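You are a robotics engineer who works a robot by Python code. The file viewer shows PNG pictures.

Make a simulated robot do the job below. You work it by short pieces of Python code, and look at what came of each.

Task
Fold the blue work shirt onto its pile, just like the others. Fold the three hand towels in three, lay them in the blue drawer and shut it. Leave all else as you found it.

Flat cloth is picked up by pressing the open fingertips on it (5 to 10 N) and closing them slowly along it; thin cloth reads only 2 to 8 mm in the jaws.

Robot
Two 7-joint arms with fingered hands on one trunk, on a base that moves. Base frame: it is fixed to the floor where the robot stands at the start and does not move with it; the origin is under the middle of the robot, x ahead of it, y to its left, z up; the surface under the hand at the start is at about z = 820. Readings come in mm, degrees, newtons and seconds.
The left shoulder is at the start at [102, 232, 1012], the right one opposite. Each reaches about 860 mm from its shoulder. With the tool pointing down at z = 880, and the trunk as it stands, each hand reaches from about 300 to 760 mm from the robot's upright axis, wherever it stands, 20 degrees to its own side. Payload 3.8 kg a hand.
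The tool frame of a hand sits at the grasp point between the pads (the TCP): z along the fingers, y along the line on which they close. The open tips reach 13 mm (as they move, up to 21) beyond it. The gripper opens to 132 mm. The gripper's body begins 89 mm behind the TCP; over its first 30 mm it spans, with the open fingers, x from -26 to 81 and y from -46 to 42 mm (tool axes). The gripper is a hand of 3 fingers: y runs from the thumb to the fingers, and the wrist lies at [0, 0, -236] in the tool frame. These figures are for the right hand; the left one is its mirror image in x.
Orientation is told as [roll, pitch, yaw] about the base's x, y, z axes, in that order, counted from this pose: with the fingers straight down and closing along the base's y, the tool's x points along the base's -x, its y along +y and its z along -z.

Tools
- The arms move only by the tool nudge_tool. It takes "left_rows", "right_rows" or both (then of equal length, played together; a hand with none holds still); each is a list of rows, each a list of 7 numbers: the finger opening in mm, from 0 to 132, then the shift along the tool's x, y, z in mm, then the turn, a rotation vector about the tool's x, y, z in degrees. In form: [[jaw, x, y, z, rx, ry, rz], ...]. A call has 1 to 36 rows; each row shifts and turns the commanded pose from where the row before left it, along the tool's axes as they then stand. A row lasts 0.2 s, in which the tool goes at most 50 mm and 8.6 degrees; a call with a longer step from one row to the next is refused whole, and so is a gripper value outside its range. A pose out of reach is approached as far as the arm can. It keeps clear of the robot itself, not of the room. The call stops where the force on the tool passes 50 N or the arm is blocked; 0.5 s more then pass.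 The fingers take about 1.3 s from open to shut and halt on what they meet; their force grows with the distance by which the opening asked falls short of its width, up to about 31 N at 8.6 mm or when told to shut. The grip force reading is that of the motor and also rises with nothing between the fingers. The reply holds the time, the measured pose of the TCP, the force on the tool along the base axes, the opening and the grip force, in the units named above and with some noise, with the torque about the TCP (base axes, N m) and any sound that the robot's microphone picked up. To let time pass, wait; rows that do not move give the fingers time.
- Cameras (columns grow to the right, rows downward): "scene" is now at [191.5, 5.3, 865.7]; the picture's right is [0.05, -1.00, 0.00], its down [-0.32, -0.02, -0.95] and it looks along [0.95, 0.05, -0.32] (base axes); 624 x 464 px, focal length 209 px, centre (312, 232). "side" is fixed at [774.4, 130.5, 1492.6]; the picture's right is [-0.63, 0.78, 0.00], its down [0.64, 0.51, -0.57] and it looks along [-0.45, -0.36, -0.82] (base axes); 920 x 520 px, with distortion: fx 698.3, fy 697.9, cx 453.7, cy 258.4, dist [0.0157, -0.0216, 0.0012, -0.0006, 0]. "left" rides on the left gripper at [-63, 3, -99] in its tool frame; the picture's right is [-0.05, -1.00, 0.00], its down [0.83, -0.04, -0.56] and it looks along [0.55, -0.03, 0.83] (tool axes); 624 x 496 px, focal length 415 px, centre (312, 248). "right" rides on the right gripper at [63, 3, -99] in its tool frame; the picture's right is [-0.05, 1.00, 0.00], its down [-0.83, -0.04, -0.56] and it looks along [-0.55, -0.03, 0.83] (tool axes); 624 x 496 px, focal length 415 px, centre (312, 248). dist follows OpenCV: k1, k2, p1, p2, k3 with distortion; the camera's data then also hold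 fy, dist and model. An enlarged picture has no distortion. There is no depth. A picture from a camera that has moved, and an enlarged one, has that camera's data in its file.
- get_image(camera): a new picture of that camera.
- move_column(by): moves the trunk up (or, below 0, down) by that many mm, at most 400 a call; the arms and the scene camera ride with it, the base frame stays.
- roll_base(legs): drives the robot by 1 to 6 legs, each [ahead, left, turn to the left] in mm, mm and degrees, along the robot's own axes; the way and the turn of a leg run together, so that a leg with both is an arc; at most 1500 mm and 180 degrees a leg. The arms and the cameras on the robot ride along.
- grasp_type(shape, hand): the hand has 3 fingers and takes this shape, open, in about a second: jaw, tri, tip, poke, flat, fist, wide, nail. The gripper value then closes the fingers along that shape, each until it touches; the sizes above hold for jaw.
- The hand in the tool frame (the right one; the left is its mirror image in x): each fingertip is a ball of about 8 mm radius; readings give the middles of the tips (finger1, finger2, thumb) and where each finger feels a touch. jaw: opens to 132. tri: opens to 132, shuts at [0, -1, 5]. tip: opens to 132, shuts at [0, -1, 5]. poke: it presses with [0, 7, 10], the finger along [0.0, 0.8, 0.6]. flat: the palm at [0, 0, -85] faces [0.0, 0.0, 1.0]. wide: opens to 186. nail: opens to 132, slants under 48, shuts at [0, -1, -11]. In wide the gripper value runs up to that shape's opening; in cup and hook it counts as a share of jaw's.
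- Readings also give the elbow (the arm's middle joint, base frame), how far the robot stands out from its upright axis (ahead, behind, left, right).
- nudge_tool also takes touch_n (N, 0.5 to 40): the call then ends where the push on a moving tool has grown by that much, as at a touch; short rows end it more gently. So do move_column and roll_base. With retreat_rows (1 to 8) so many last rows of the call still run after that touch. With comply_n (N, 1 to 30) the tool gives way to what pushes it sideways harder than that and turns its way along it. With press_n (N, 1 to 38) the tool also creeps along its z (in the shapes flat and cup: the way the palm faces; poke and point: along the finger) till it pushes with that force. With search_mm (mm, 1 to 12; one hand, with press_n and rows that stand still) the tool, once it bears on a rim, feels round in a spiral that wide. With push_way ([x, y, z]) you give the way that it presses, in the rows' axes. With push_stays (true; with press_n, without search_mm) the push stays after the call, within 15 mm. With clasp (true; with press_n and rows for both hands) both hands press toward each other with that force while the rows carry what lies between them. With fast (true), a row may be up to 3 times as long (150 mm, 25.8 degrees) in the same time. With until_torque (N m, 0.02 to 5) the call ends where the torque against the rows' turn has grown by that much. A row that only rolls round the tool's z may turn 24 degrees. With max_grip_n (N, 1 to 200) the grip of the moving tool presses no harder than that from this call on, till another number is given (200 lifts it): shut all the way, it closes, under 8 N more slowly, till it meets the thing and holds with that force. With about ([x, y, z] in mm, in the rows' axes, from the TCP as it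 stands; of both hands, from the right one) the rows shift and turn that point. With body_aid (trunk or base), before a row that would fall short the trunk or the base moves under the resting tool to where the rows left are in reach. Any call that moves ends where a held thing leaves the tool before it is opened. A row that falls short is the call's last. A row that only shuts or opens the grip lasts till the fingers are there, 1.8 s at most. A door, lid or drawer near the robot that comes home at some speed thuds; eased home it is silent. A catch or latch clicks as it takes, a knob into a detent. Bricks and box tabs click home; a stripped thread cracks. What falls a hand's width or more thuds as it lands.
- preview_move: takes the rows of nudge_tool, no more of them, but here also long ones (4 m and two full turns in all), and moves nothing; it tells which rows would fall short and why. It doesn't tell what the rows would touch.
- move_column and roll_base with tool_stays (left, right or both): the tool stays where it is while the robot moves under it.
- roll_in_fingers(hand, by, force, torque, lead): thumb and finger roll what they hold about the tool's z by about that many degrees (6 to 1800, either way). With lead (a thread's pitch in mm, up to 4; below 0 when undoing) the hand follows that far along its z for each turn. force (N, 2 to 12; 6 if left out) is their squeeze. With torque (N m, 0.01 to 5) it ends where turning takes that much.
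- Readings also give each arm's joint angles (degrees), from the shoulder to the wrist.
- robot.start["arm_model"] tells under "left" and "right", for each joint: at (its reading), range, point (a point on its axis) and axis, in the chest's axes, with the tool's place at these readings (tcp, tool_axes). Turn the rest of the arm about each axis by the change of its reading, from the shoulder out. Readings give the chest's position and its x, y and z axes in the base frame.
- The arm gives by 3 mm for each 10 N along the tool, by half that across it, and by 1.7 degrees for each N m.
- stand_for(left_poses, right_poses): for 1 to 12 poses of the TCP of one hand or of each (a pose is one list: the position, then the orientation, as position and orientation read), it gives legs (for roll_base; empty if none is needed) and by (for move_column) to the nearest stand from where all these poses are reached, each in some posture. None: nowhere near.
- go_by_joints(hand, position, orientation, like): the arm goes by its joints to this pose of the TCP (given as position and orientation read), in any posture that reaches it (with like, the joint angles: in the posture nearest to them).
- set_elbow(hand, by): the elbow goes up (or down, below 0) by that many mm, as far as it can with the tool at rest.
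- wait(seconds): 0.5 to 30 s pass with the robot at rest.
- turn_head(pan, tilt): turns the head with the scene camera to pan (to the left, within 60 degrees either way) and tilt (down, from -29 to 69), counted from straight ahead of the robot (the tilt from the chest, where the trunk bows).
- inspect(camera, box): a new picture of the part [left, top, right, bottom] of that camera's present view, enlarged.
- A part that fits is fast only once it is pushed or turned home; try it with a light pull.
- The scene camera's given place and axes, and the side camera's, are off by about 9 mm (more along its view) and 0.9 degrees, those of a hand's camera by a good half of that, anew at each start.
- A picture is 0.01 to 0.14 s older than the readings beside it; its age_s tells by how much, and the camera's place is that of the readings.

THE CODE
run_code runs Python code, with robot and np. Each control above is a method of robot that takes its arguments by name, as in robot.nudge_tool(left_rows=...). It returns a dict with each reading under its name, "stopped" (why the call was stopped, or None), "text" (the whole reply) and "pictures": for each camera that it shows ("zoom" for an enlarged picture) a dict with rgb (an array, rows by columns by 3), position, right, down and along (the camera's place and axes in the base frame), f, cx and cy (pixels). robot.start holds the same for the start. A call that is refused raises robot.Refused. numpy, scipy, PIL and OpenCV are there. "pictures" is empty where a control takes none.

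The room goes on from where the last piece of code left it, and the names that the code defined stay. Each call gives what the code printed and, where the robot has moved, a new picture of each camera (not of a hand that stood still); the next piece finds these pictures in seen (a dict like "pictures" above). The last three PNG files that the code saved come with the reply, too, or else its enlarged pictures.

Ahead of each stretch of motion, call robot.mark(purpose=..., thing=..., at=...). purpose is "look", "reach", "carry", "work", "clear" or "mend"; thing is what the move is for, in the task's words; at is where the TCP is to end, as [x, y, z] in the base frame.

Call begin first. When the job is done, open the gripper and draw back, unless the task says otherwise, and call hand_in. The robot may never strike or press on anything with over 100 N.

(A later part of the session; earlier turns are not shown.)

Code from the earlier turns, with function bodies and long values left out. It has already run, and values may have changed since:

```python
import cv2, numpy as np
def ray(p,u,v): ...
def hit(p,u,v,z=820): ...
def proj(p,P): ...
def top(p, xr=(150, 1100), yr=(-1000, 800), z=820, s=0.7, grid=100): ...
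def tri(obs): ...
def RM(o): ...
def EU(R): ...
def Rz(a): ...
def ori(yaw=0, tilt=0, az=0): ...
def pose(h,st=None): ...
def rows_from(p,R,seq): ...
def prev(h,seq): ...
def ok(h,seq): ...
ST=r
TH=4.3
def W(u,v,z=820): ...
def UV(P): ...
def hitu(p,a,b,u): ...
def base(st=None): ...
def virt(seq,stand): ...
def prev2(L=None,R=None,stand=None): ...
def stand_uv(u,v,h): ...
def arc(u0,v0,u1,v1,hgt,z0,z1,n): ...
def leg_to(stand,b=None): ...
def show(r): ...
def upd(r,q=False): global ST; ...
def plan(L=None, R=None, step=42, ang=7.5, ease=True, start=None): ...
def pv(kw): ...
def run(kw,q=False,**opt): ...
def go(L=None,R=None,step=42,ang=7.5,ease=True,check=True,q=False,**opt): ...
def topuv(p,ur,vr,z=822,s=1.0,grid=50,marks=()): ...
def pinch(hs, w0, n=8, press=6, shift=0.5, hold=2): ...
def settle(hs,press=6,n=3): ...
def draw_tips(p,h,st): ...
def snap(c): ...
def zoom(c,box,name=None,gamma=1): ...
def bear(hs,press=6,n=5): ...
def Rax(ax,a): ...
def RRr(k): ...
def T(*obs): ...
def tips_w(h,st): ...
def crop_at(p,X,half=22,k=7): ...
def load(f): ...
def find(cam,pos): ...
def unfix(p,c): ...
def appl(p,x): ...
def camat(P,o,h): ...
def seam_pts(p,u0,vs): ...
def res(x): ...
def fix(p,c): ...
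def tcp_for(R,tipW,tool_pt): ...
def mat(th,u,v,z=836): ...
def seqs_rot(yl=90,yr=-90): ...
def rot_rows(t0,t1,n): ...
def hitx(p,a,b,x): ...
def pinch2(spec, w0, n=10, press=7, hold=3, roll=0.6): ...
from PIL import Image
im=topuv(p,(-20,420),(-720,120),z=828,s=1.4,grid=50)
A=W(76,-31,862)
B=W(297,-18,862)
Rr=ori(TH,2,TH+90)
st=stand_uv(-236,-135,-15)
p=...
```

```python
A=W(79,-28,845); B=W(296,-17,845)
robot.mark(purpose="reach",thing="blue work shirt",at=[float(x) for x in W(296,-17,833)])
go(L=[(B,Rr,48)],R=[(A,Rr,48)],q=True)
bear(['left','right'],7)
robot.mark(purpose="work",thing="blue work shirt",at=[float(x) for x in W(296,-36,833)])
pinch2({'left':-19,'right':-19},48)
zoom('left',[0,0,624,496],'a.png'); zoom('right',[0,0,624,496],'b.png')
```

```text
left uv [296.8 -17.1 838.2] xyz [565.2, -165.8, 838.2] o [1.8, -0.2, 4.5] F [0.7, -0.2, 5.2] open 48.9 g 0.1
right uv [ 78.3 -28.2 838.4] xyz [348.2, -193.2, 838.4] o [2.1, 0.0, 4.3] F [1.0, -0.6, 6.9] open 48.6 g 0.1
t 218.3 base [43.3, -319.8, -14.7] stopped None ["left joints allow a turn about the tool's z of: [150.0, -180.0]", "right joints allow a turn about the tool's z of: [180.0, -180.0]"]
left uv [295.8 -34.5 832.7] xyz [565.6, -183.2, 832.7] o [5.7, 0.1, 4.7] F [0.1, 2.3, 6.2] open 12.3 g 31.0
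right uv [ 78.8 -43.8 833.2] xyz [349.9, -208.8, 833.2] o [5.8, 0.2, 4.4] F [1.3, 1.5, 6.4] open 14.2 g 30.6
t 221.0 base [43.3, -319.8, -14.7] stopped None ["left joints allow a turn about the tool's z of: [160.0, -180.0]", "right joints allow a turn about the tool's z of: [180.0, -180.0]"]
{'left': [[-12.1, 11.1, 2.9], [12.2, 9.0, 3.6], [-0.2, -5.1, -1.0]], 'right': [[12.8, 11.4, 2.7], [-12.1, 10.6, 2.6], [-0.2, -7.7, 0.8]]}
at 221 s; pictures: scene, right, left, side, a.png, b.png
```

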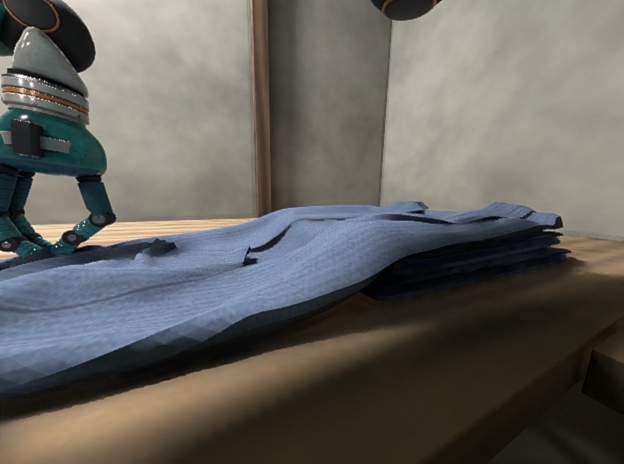

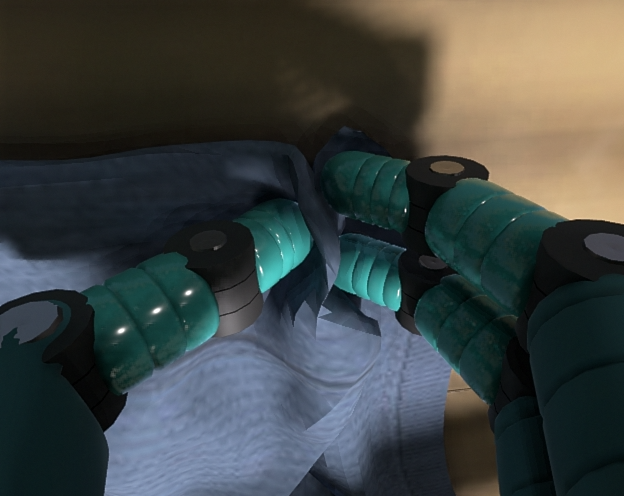

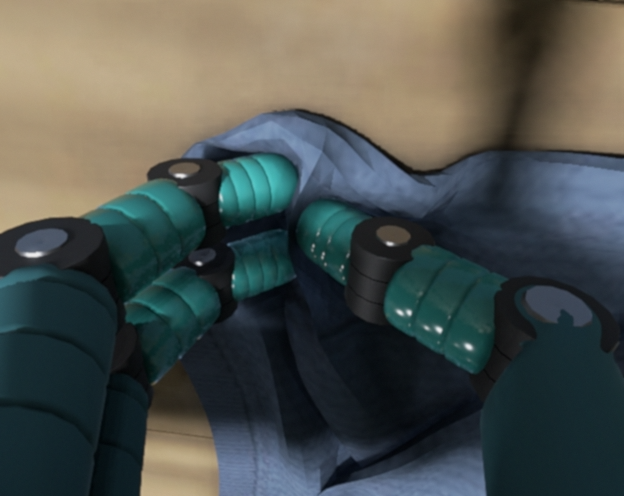

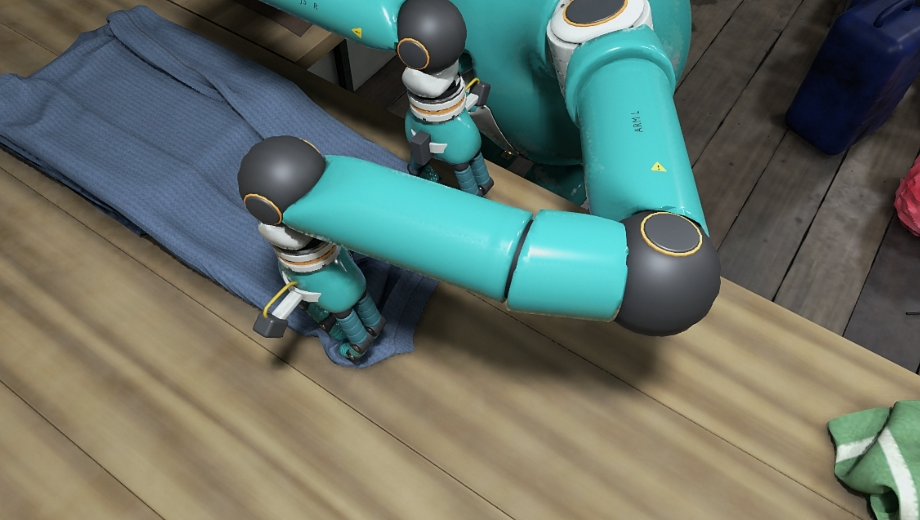

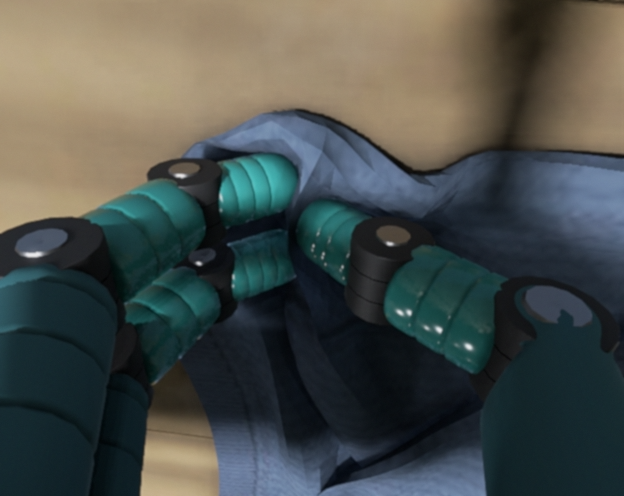

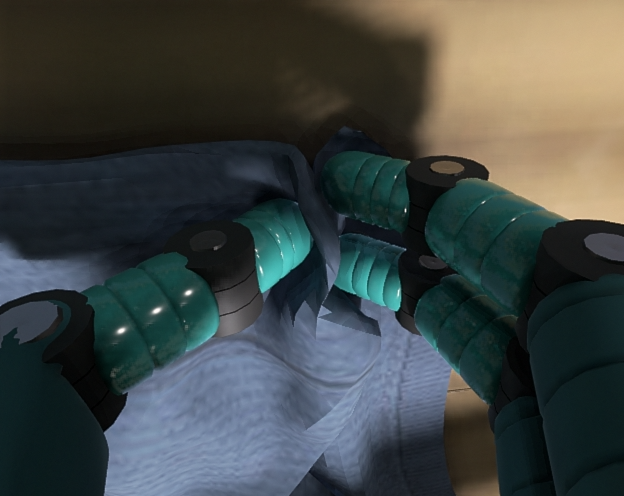

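```python
R1=ori(TH,0,0)
def arc(pts,uL=296,uR=79,dv=-8,RL=None,RR=None):
    return [(W(uL,v,z),(RL[i] if RL else R1),0) for i,(v,z) in enumerate(pts)],[(W(uR,v+dv,z),(RR[i] if RR else R1),0) for i,(v,z) in enumerate(pts)]
pts=[(-52,885),(-105,970),(-195,1040),(-310,1070)]
L,R_=arc(pts)
print(prev2(L,R_))
st2=stand_uv(-236,-135,-31)
pts2=[(-310,1070),(-420,1040),(-500,975),(-545,920),(-575,895)]
for t in (0,10,19):
    RL=[ori(TH,t*f,TH-70) for f in (0,0.3,0.7,1,1)]
    L2,R2=arc(pts2,dv=0,RL=RL)
    print(t,prev2(L2,R2,st2))
```

```text
every row is in reach
0 left hand would fall short: row 4, 5 (row 4: the arm is stretched; short by 42.0 mm and 0.0 degrees; no clear posture reaches the last pose from here; it does with the base 141.0 mm ahead and -141.0 to the left; it does with the tool turned by [-28.0, -10.0, 0.0] degrees about the base axes; with body_aid the robot looks for a place from which the rows are in reach)
10 every row is in reach
19 every row is in reach
at 221 s; pictures: scene, side
```

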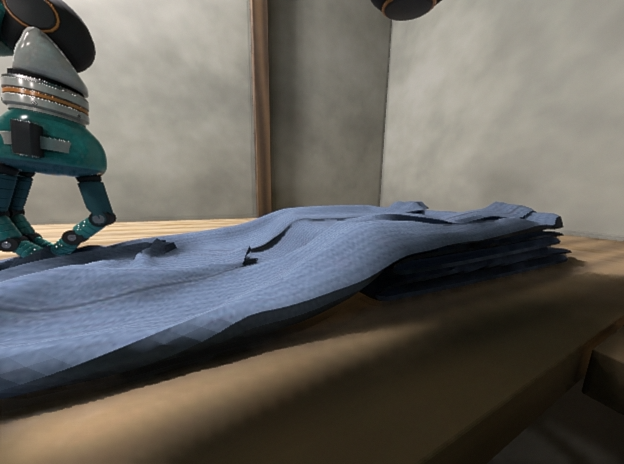

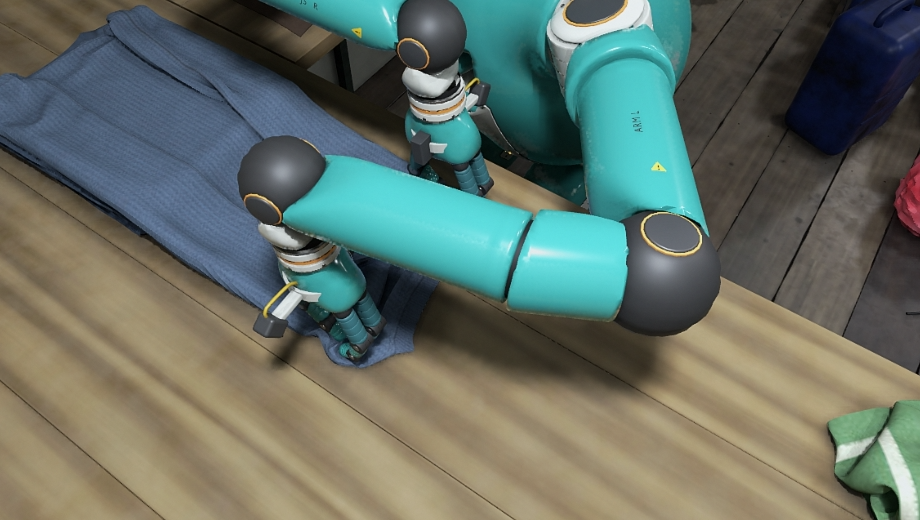

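```python
robot.mark(purpose="work",thing="blue work shirt",at=[float(x) for x in W(296,-310,1070)])
go(L=L,R=R_,step=30)
p=snap('side'); Image.fromarray(p['rgb']).save('a.png')
```

```text
left uv [ 295.7 -311.5 1066.6] xyz [586.2, -459.5, 1066.6] o [0.4, -0.2, 3.8] F [-0.4, -0.7, -0.4] open 7.9 g 30.6
right uv [  78.1 -319.8 1068.4] xyz [369.9, -484.0, 1068.4] o [-0.1, 0.1, 4.0] F [-0.2, 0.2, -0.9] open 12.8 g 30.8
t 224.2 base [43.3, -319.7, -14.7] stopped None ["left joints allow a turn about the tool's z of: [150.0, -200.0]", "right joints allow a turn about the tool's z of: [200.0, -160.0]"]
at 224 s; pictures: scene, right, left, side, a.png
```

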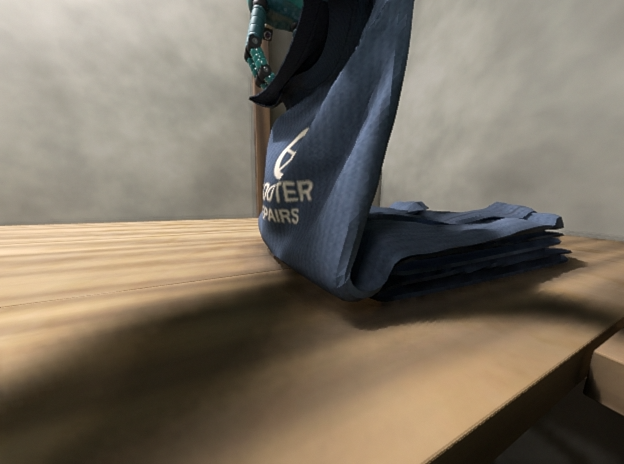

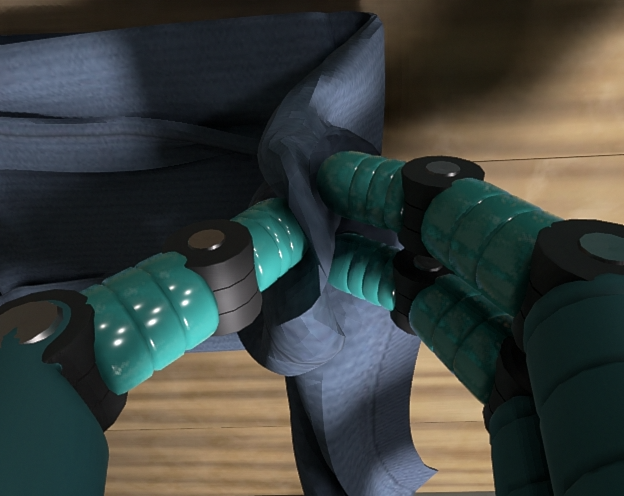

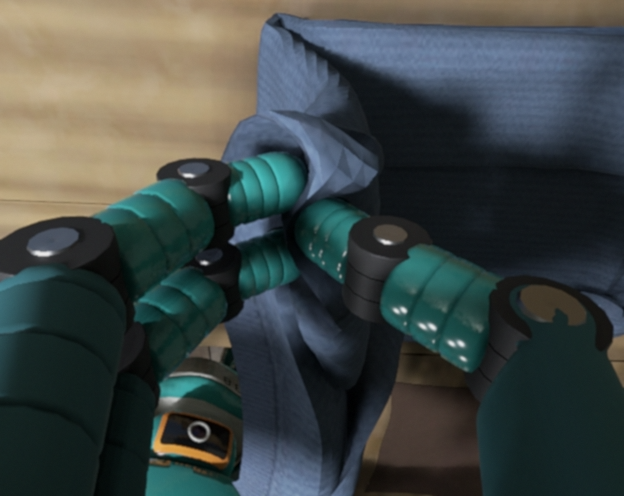

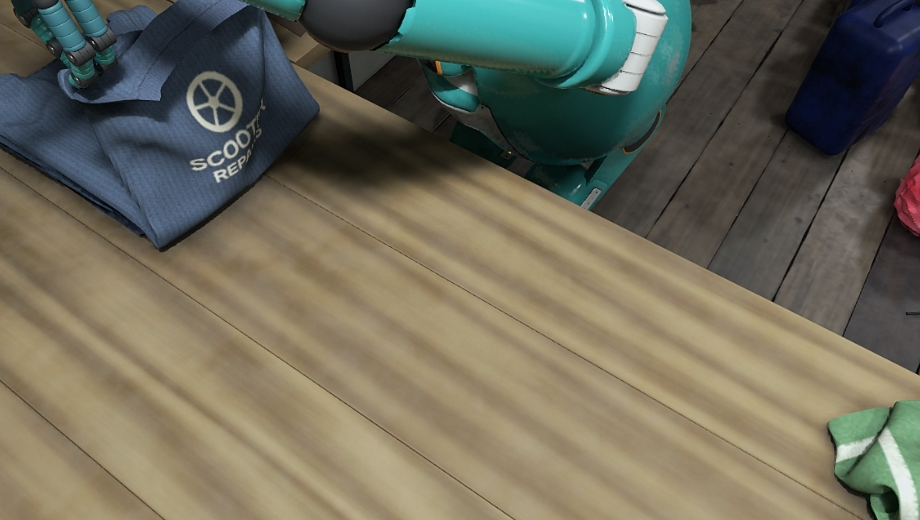

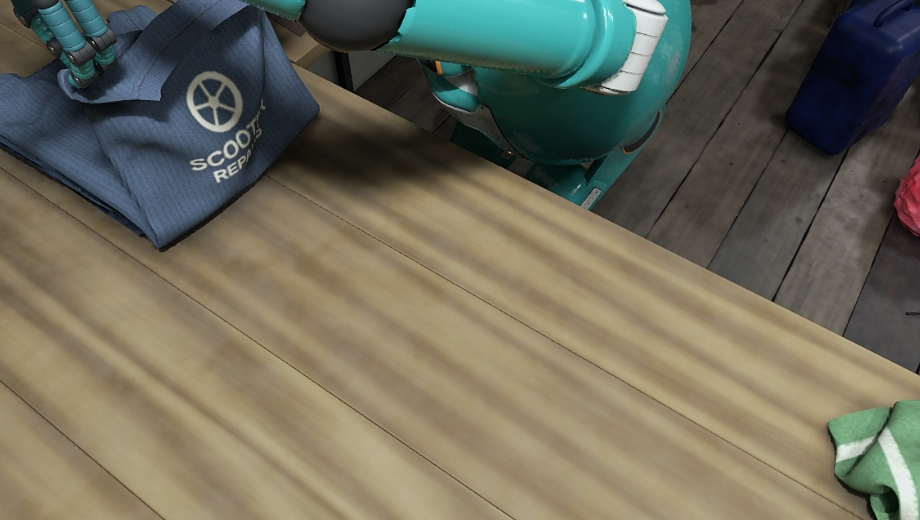

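```python
robot.mark(purpose="work",thing="blue work shirt",at=[float(x) for x in W(296,-540,925)])
upd(robot.roll_base(legs=[leg_to(st2)],tool_stays='both'))
pts2=[(-410,1048),(-490,990),(-540,925)]
RL=[ori(TH,t,TH-70) for t in (2,6,9)]
L2,R2=arc(pts2,dv=-3,uR=77,RL=RL)
go(L=L2,R=R2,step=30)
p=snap('side'); topuv(p,(-20,420),(-720,-200),z=860,s=2,grid=50).save('a.png')
```

```text
left uv [ 294.3 -310.2 1065. ] xyz [584.7, -458.3, 1065.0] o [0.1, 0.1, 4.1] F [0.2, -0.4, 0.3] open 7.9 g 31.3
right uv [  79.7 -319.  1067.4] xyz [371.4, -483.1, 1067.4] o [-0.1, 0.2, 4.3] F [-0.2, 0.2, -1.0] open 12.8 g 30.8
t 227.2 base [42.5, -328.9, -30.9] stopped None []
left uv [ 297.9 -539.2  925.9] xyz [605.5, -686.3, 925.9] o [-8.5, -2.8, 4.3] F [0.1, -0.1, -0.7] open 7.9 g 31.0
right uv [  76.1 -542.5  925.1] xyz [384.6, -706.3, 925.1] o [-0.1, 0.2, 4.2] F [0.2, 0.4, 0.2] open 12.8 g 31.1
t 229.7 base [42.5, -328.9, -30.9] stopped None ["left joints allow a turn about the tool's z of: [160.0, -180.0]", "right joints allow a turn about the tool's z of: [240.0, -120.0]"]
at 230 s; pictures: scene, right, left, side, a.png
```

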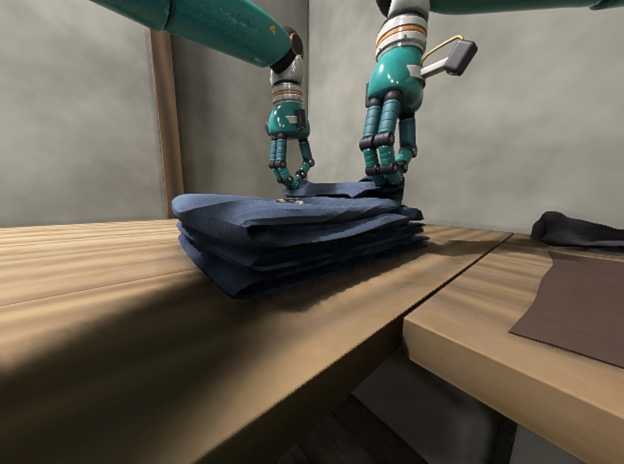

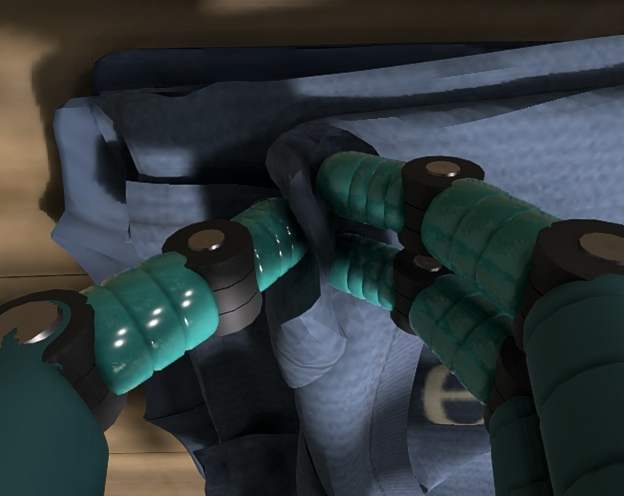

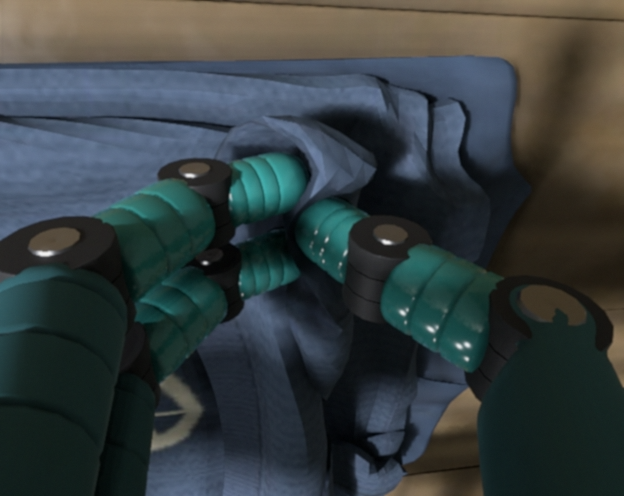

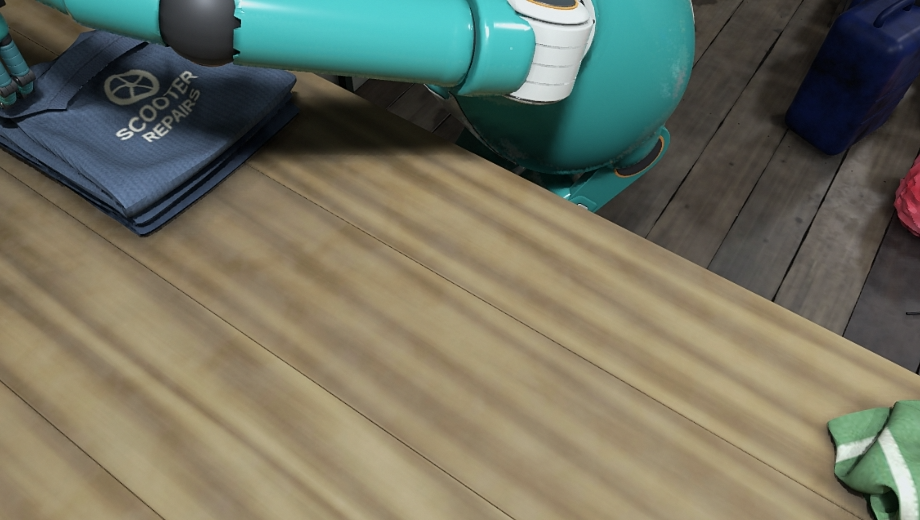

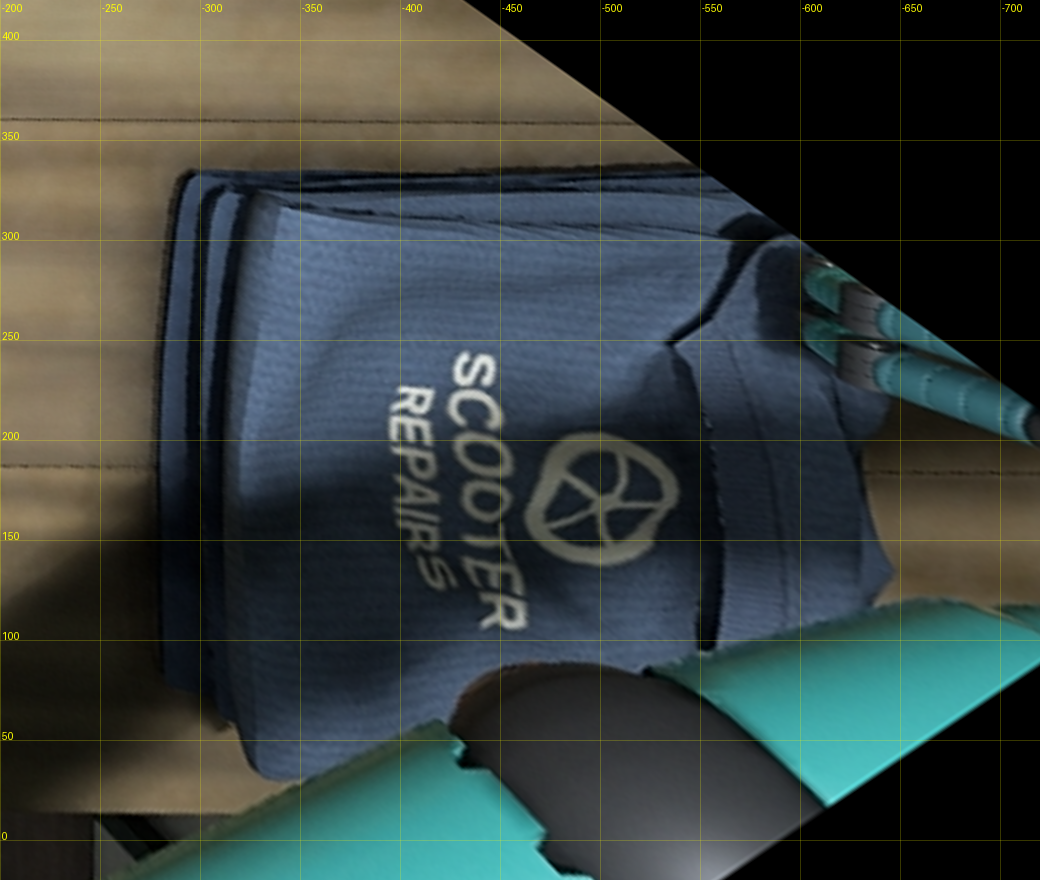

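```python
ps=snap('scene'); pd=snap('side'); pl=snap('left'); pr=snap('right')
z1=zoom('scene',[150,140,450,310],'a.png',gamma=0.7)
z2=zoom('side',[0,20,320,250],'b.png',gamma=0.8)
print({k:(v.shape if hasattr(v,'shape') else v) for k,v in z1.items()})
```

```text
{'position': (3,), 'right': (3,), 'down': (3,), 'along': (3,), 'f': 435.0, 'cx': 337.0, 'cy': 246.6, 'age_s': 0.022, 'rgb': (464, 624, 3), 'cal': True}
at 230 s; pictures: a.png, b.png
```

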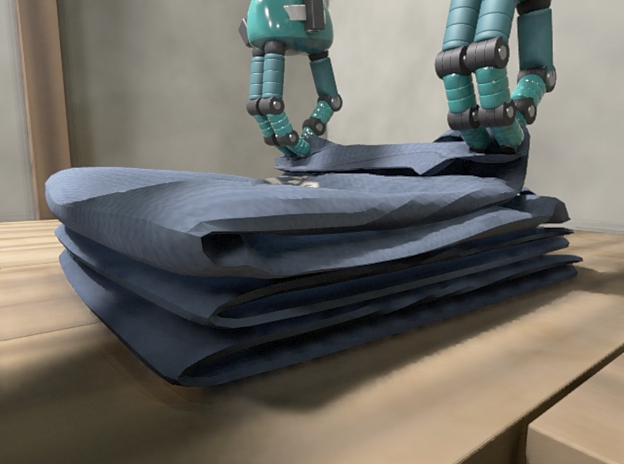

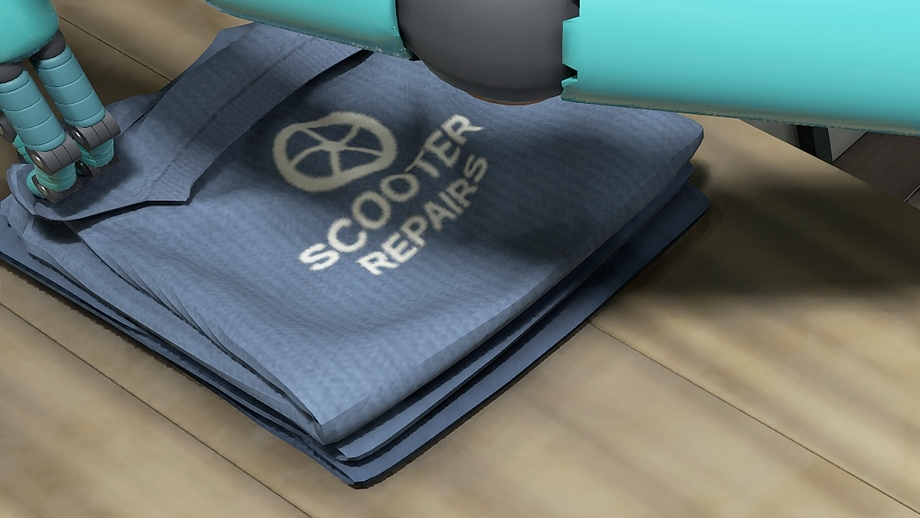

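```python
print('top far',T((z1,45,198),(z2,322,436)))
print('2nd far',T((z1,57,232),(z2,348,461)))
print('1st far',T((z1,60,258),(z2,357,485)))
print('top near',T((z1,203,243),(z2,703,135)))
print('2nd near',T((z1,212,318),(z2,695,168)))
print('1st near',T((z1,180,380),(z2,710,205)))
print('logo',T((z1,290,181),(z2,335,148)))
print('collar tip far',T((z1,280,170),(z2,188,204)))
```

```text
top far (array([ 330.3, -307.8,  882.6]), array([3.1, 3.1]))
2nd far (array([ 324.5, -311.5,  854.5]), array([2.2, 2.2]))
1st far (array([ 326.1, -312.5,  833.7]), array([3.5, 3.5]))
top near (array([  47.4, -313.6,  876. ]), array([2.7, 2.7]))
2nd near (array([  53.5, -319.3,  849.5]), array([0.2, 0.2]))
1st near (array([  57.9, -308.2,  828.4]), array([0.3, 0.3]))
logo (array([ 191.8, -451.1,  894.9]), array([4., 4.]))
collar tip far (array([ 265.3, -485.8,  898.5]), array([1.4, 1.4]))
at 230 s; pictures: none, as the robot has not moved
```

```python
RLt=ori(TH,13,TH-70); RRt=ori(TH,8,TH-90)
robot.mark(purpose="work",thing="blue work shirt",at=[float(x) for x in W(298,-575,914)])
go(L=[(W(299,-566,916),RLt,0)],R=[(W(75,-566,916),RRt,0)],step=14)
z1=zoom('scene',[150,140,450,310],'a.png',gamma=0.7)
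z2=zoom('side',[0,20,320,250],'b.png',gamma=0.8)
```

```text
left uv [ 298.7 -566.   916.1] xyz [608.3, -713.0, 916.1] o [-12.1, -4.6, 5.0] F [-0.9, -0.6, 0.3] open 7.9 g 31.3
right uv [  74.5 -566.   916.3] xyz [384.7, -729.8, 916.3] o [-7.9, -0.2, 4.3] F [2.0, 0.6, 1.1] open 12.7 g 30.8
t 230.7 base [42.5, -329.0, -30.9] stopped None ["left joints allow a turn about the tool's z of: [160.0, -180.0]", "right joints allow a turn about the tool's z of: [230.0, -110.0]"]
at 231 s; pictures: scene, right, left, side, a.png, b.png
```

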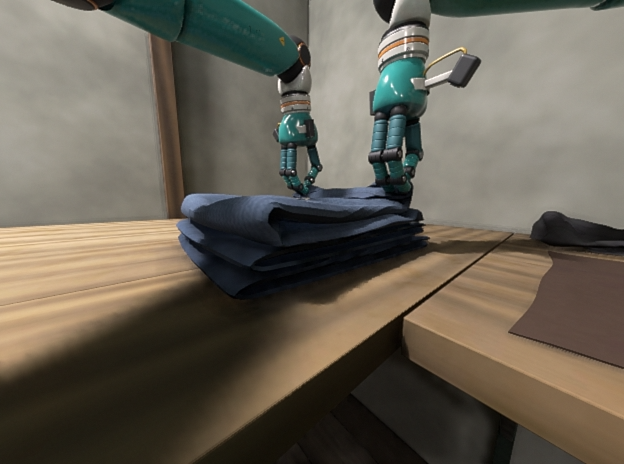

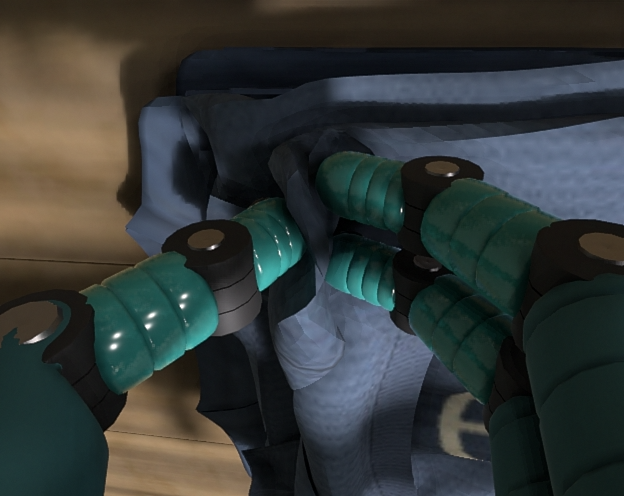

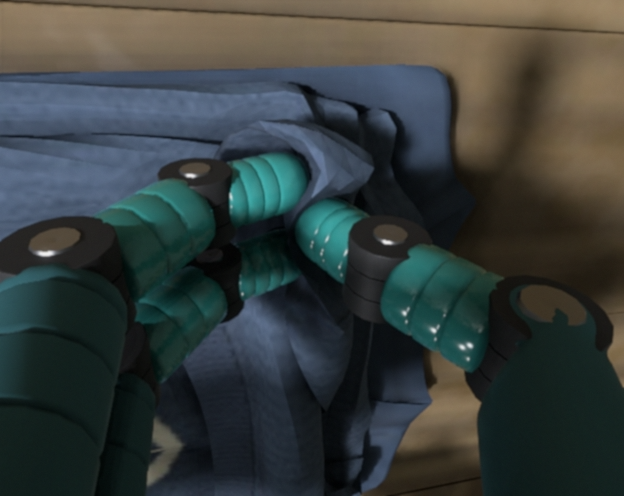

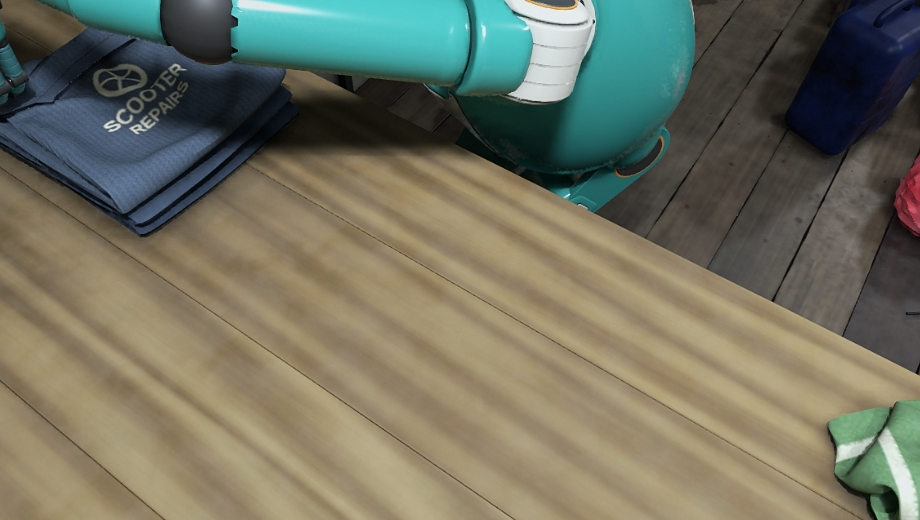

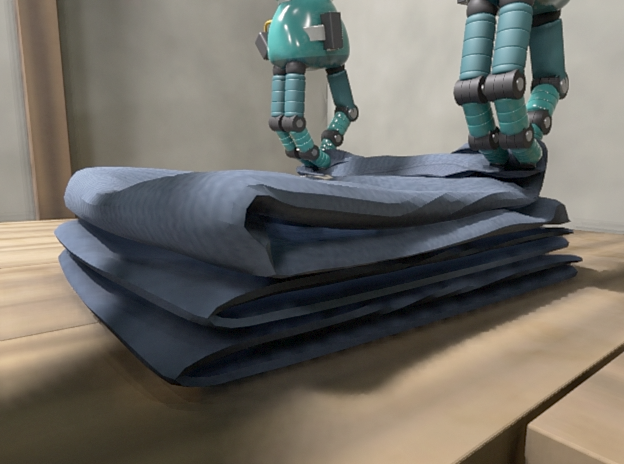

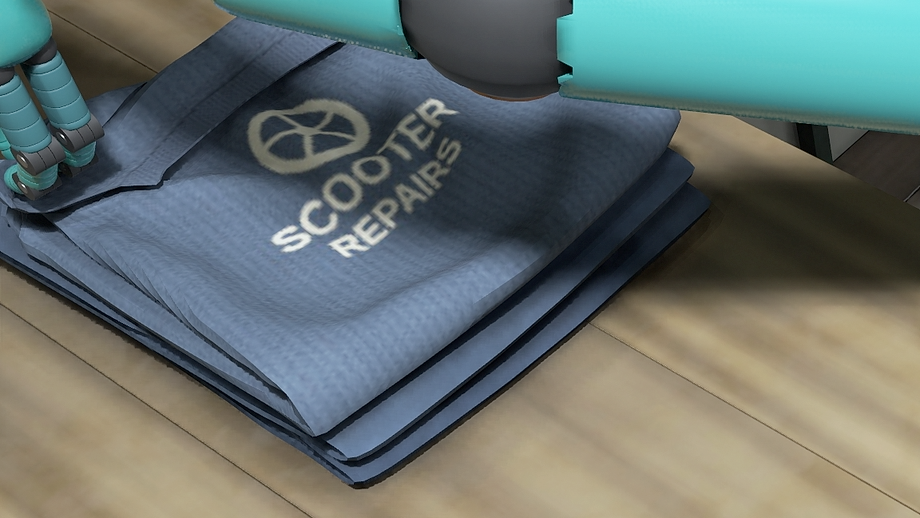

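```python
robot.mark(purpose="clear",thing="blue work shirt",at=[float(x) for x in W(299,-583,918)])
rows=[[20,0,0,0,0,0,0],[30,0,-3,0,0,0,0],[40,0,-5,0,0,0,0],[50,0,-5,0,0,0,0],[50,0,-4,0,0,0,0],[50,0,0,0,0,0,0]]
run({'left_rows':rows,'right_rows':rows})
z1=zoom('scene',[250,140,450,290],'a.png',gamma=0.7)
z2=zoom('side',[0,20,320,250],'b.png',gamma=0.8)
```

```text
left uv [ 298.4 -581.8  919.8] xyz [609.2, -728.8, 919.8] o [-12.3, -4.6, 4.9] F [-0.5, 0.9, -0.4] open 49.4 g 0.1
right uv [  75.  -584.3  918.3] xyz [386.6, -748.0, 918.3] o [-7.9, -0.2, 4.3] F [0.3, 0.0, -0.6] open 49.8 g 0.1
t 232.9 base [42.5, -328.9, -30.9] stopped None ["left joints allow a turn about the tool's z of: [150.0, -200.0]", "right joints allow a turn about the tool's z of: [230.0, -110.0]"]
at 233 s; pictures: scene, right, left, side, a.png, b.png
```

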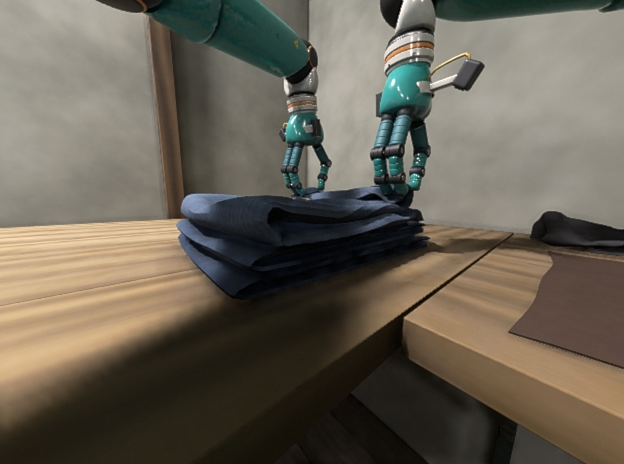

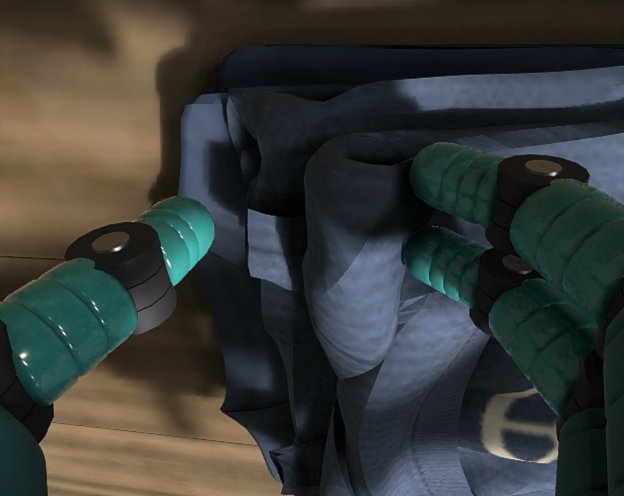

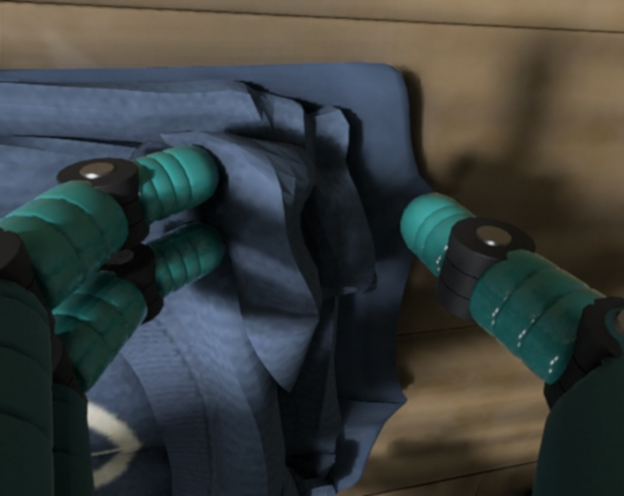

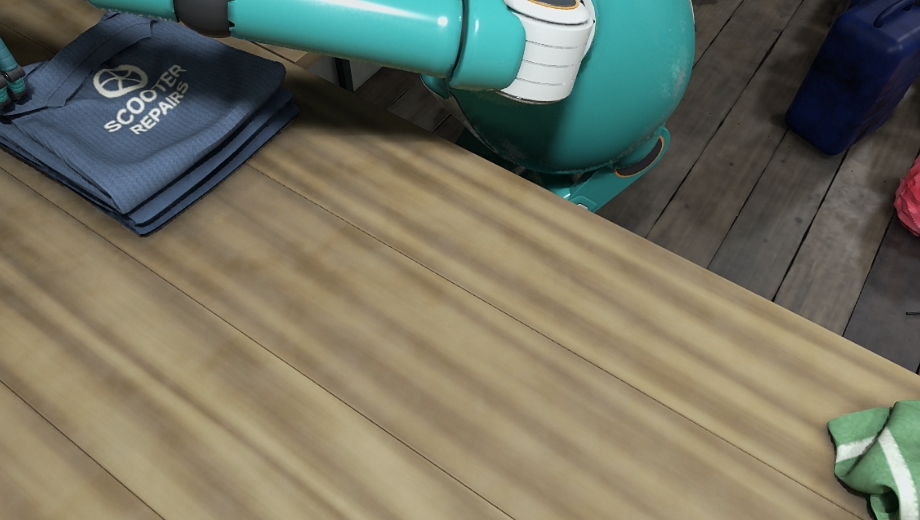

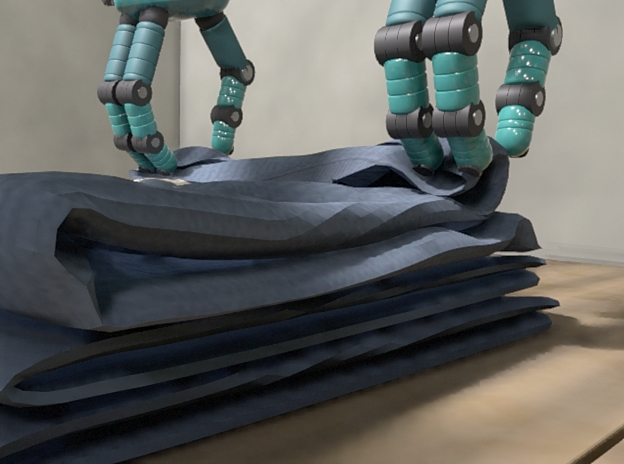

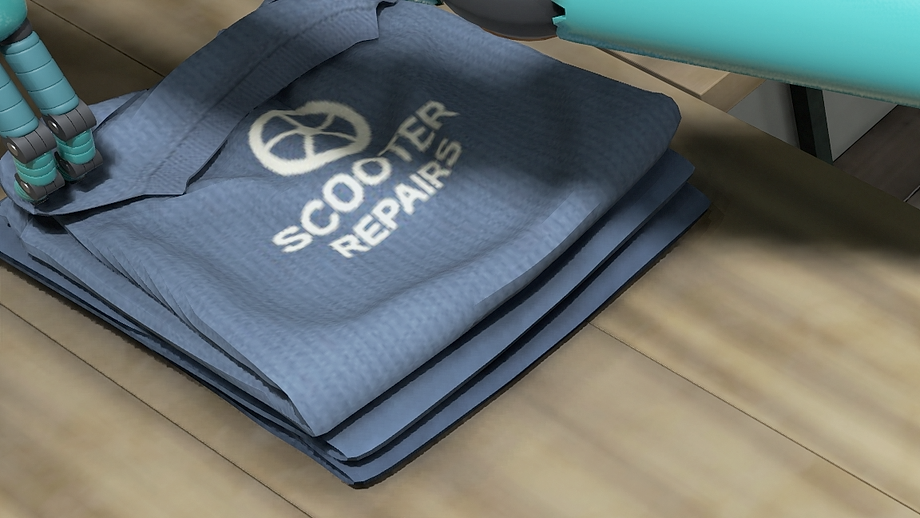

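```python
def logo(z):
    im=z['rgb'].astype(int); m=(im[...,0]>150)&(im[...,1]>150)&(np.abs(im[...,0]-im[...,2])<45)&(im[...,0]>=im[...,2]-5)
    m[:, :200]=0; m[:,520:]=0; m[300:]=0; m[:70]=0
    ys,xs=np.nonzero(m); return np.round(UV(hit(z,xs.mean(),ys.mean(),890)),1),len(xs)
print(logo(z2))
RLb=ori(TH,19,TH-70); RRb=ori(TH,14,TH-90)
robot.mark(purpose="work",thing="blue work shirt",at=[float(x) for x in W(298,-610,924)])
go(L=[(W(298,-608,924),RLb,50)],R=[(W(75,-610,923),RRb,50)],step=12)
print(np.round([UV(x) for x in tips_w('left',ST)]),np.round([UV(x) for x in tips_w('right',ST)]))
z1=zoom('scene',[250,140,450,290],'a.png',gamma=0.7)
z2=zoom('side',[0,20,320,250],'b.png',gamma=0.8); print(logo(z2))
```

```text
(array([ 207.9, -443.8,  890. ]), 3343)
left uv [ 297.5 -609.2  922.7] xyz [610.3, -756.2, 922.7] o [-17.8, -6.5, 5.3] F [0.0, -1.0, 0.3] open 50.0 g 0.1
right uv [  75.  -608.6  924.4] xyz [388.4, -772.3, 924.4] o [-13.9, -0.1, 4.3] F [0.5, 0.1, -0.4] open 49.8 g 0.2
t 234.3 base [42.5, -328.9, -30.9] stopped None ["left joints allow a turn about the tool's z of: [150.0, -200.0]", "right joints allow a turn about the tool's z of: [230.0, -110.0]"]
[[ 310. -579.  909.]
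 [ 287. -579.  907.]
 [ 298. -643.  929.]] [[  63. -578.  911.]
 [  87. -578.  911.]
 [  75. -643.  928.]]
(array([ 206. , -448.3,  890. ]), 3524)
at 234 s; pictures: scene, right, left, side, a.png, b.png
```

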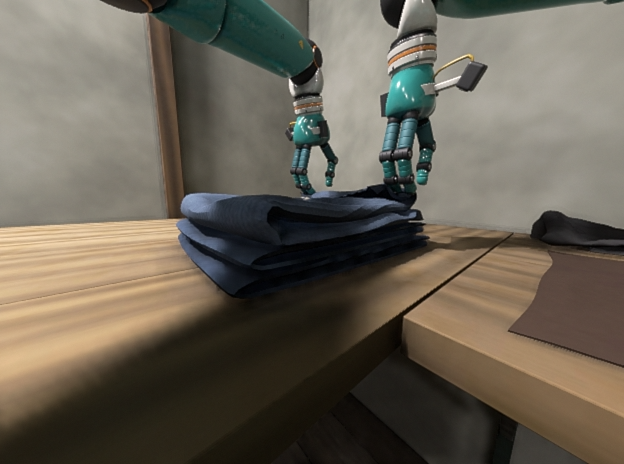

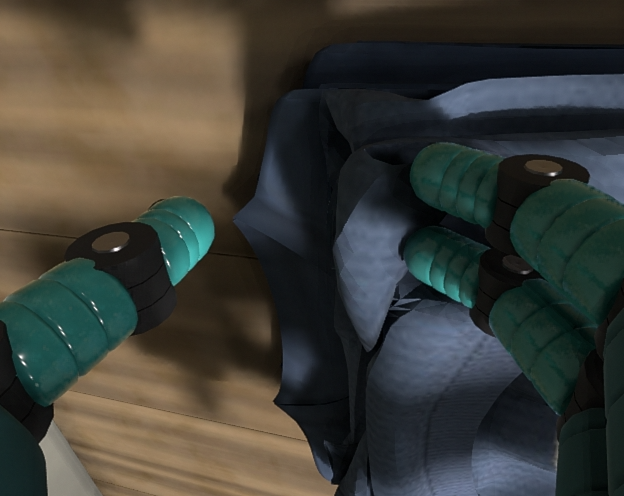

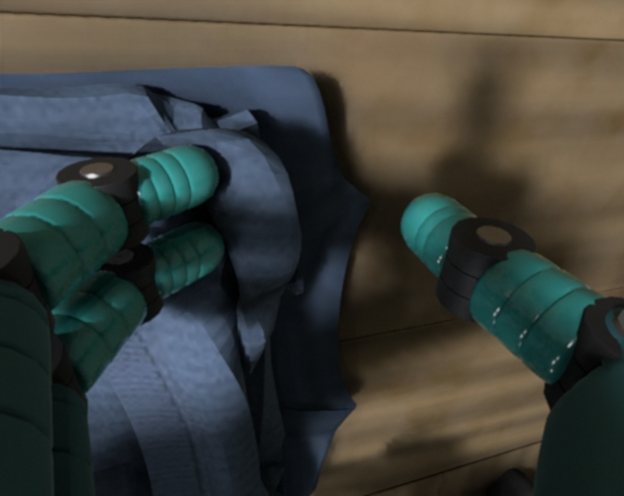

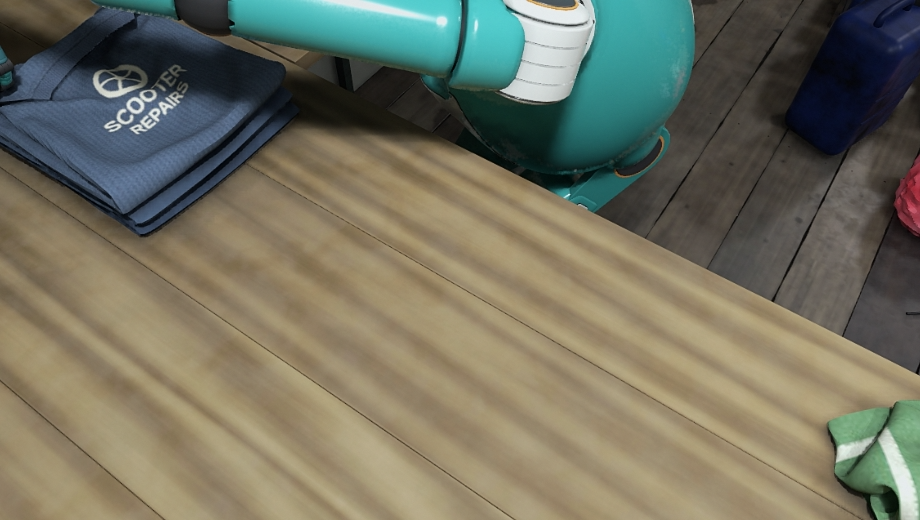

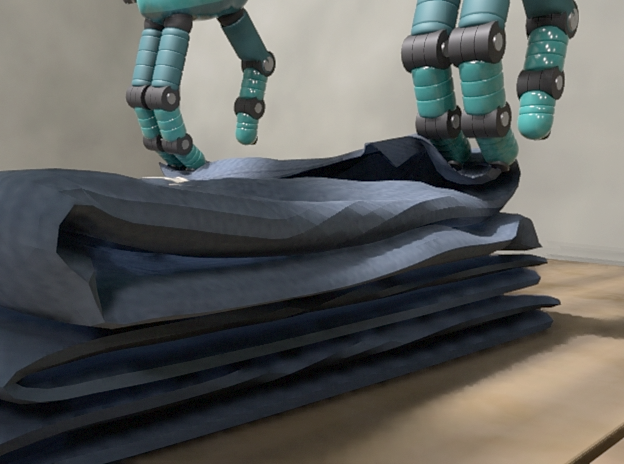

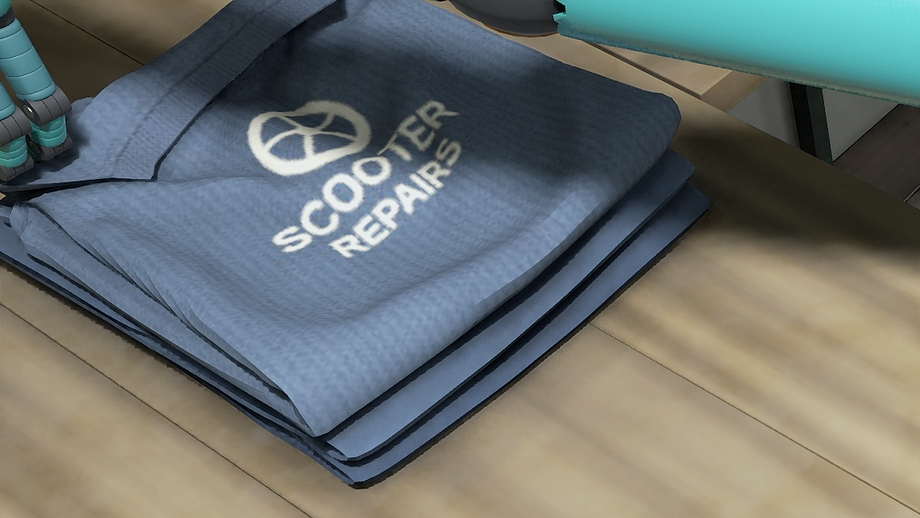

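```python
RLc=ori(TH,27,TH-72); RRc=ori(TH,18,TH-90)
pL=tcp_for('left',W(299,-622,907),RLc,50) if False else W(298,-649,926)
robot.mark(purpose="work",thing="blue work shirt",at=[float(x) for x in pL])
go(L=[(pL,RLc,50)],R=[(W(73,-651,924),RRc,50)],step=14)
print(np.round([UV(x) for x in tips_w('left',ST)]),np.round([UV(x) for x in tips_w('right',ST)]))
z1=zoom('scene',[270,140,470,290],'a.png',gamma=0.7)
z2=zoom('side',[0,0,320,230],'b.png',gamma=0.8)
```

```text
left uv [ 298.7 -648.   926.9] xyz [614.4, -794.8, 926.9] o [-25.8, -8.1, 6.4] F [-0.1, 0.5, 0.1] open 50.0 g 0.0
right uv [  72.5 -651.8  921.4] xyz [389.2, -815.5, 921.4] o [-18.1, 0.3, 4.2] F [-0.6, -1.0, 0.6] open 49.8 g 0.1
t 235.7 base [42.5, -328.9, -30.9] stopped None ["left joints allow a turn about the tool's z of: [150.0, -190.0]", "right joints allow a turn about the tool's z of: [230.0, -100.0]"]
[[ 312. -620.  910.]
 [ 289. -620.  907.]
 [ 299. -681.  938.]] [[  61. -622.  906.]
 [  85. -622.  906.]
 [  72. -686.  927.]]
at 236 s; pictures: scene, right, left, side, a.png, b.png
```

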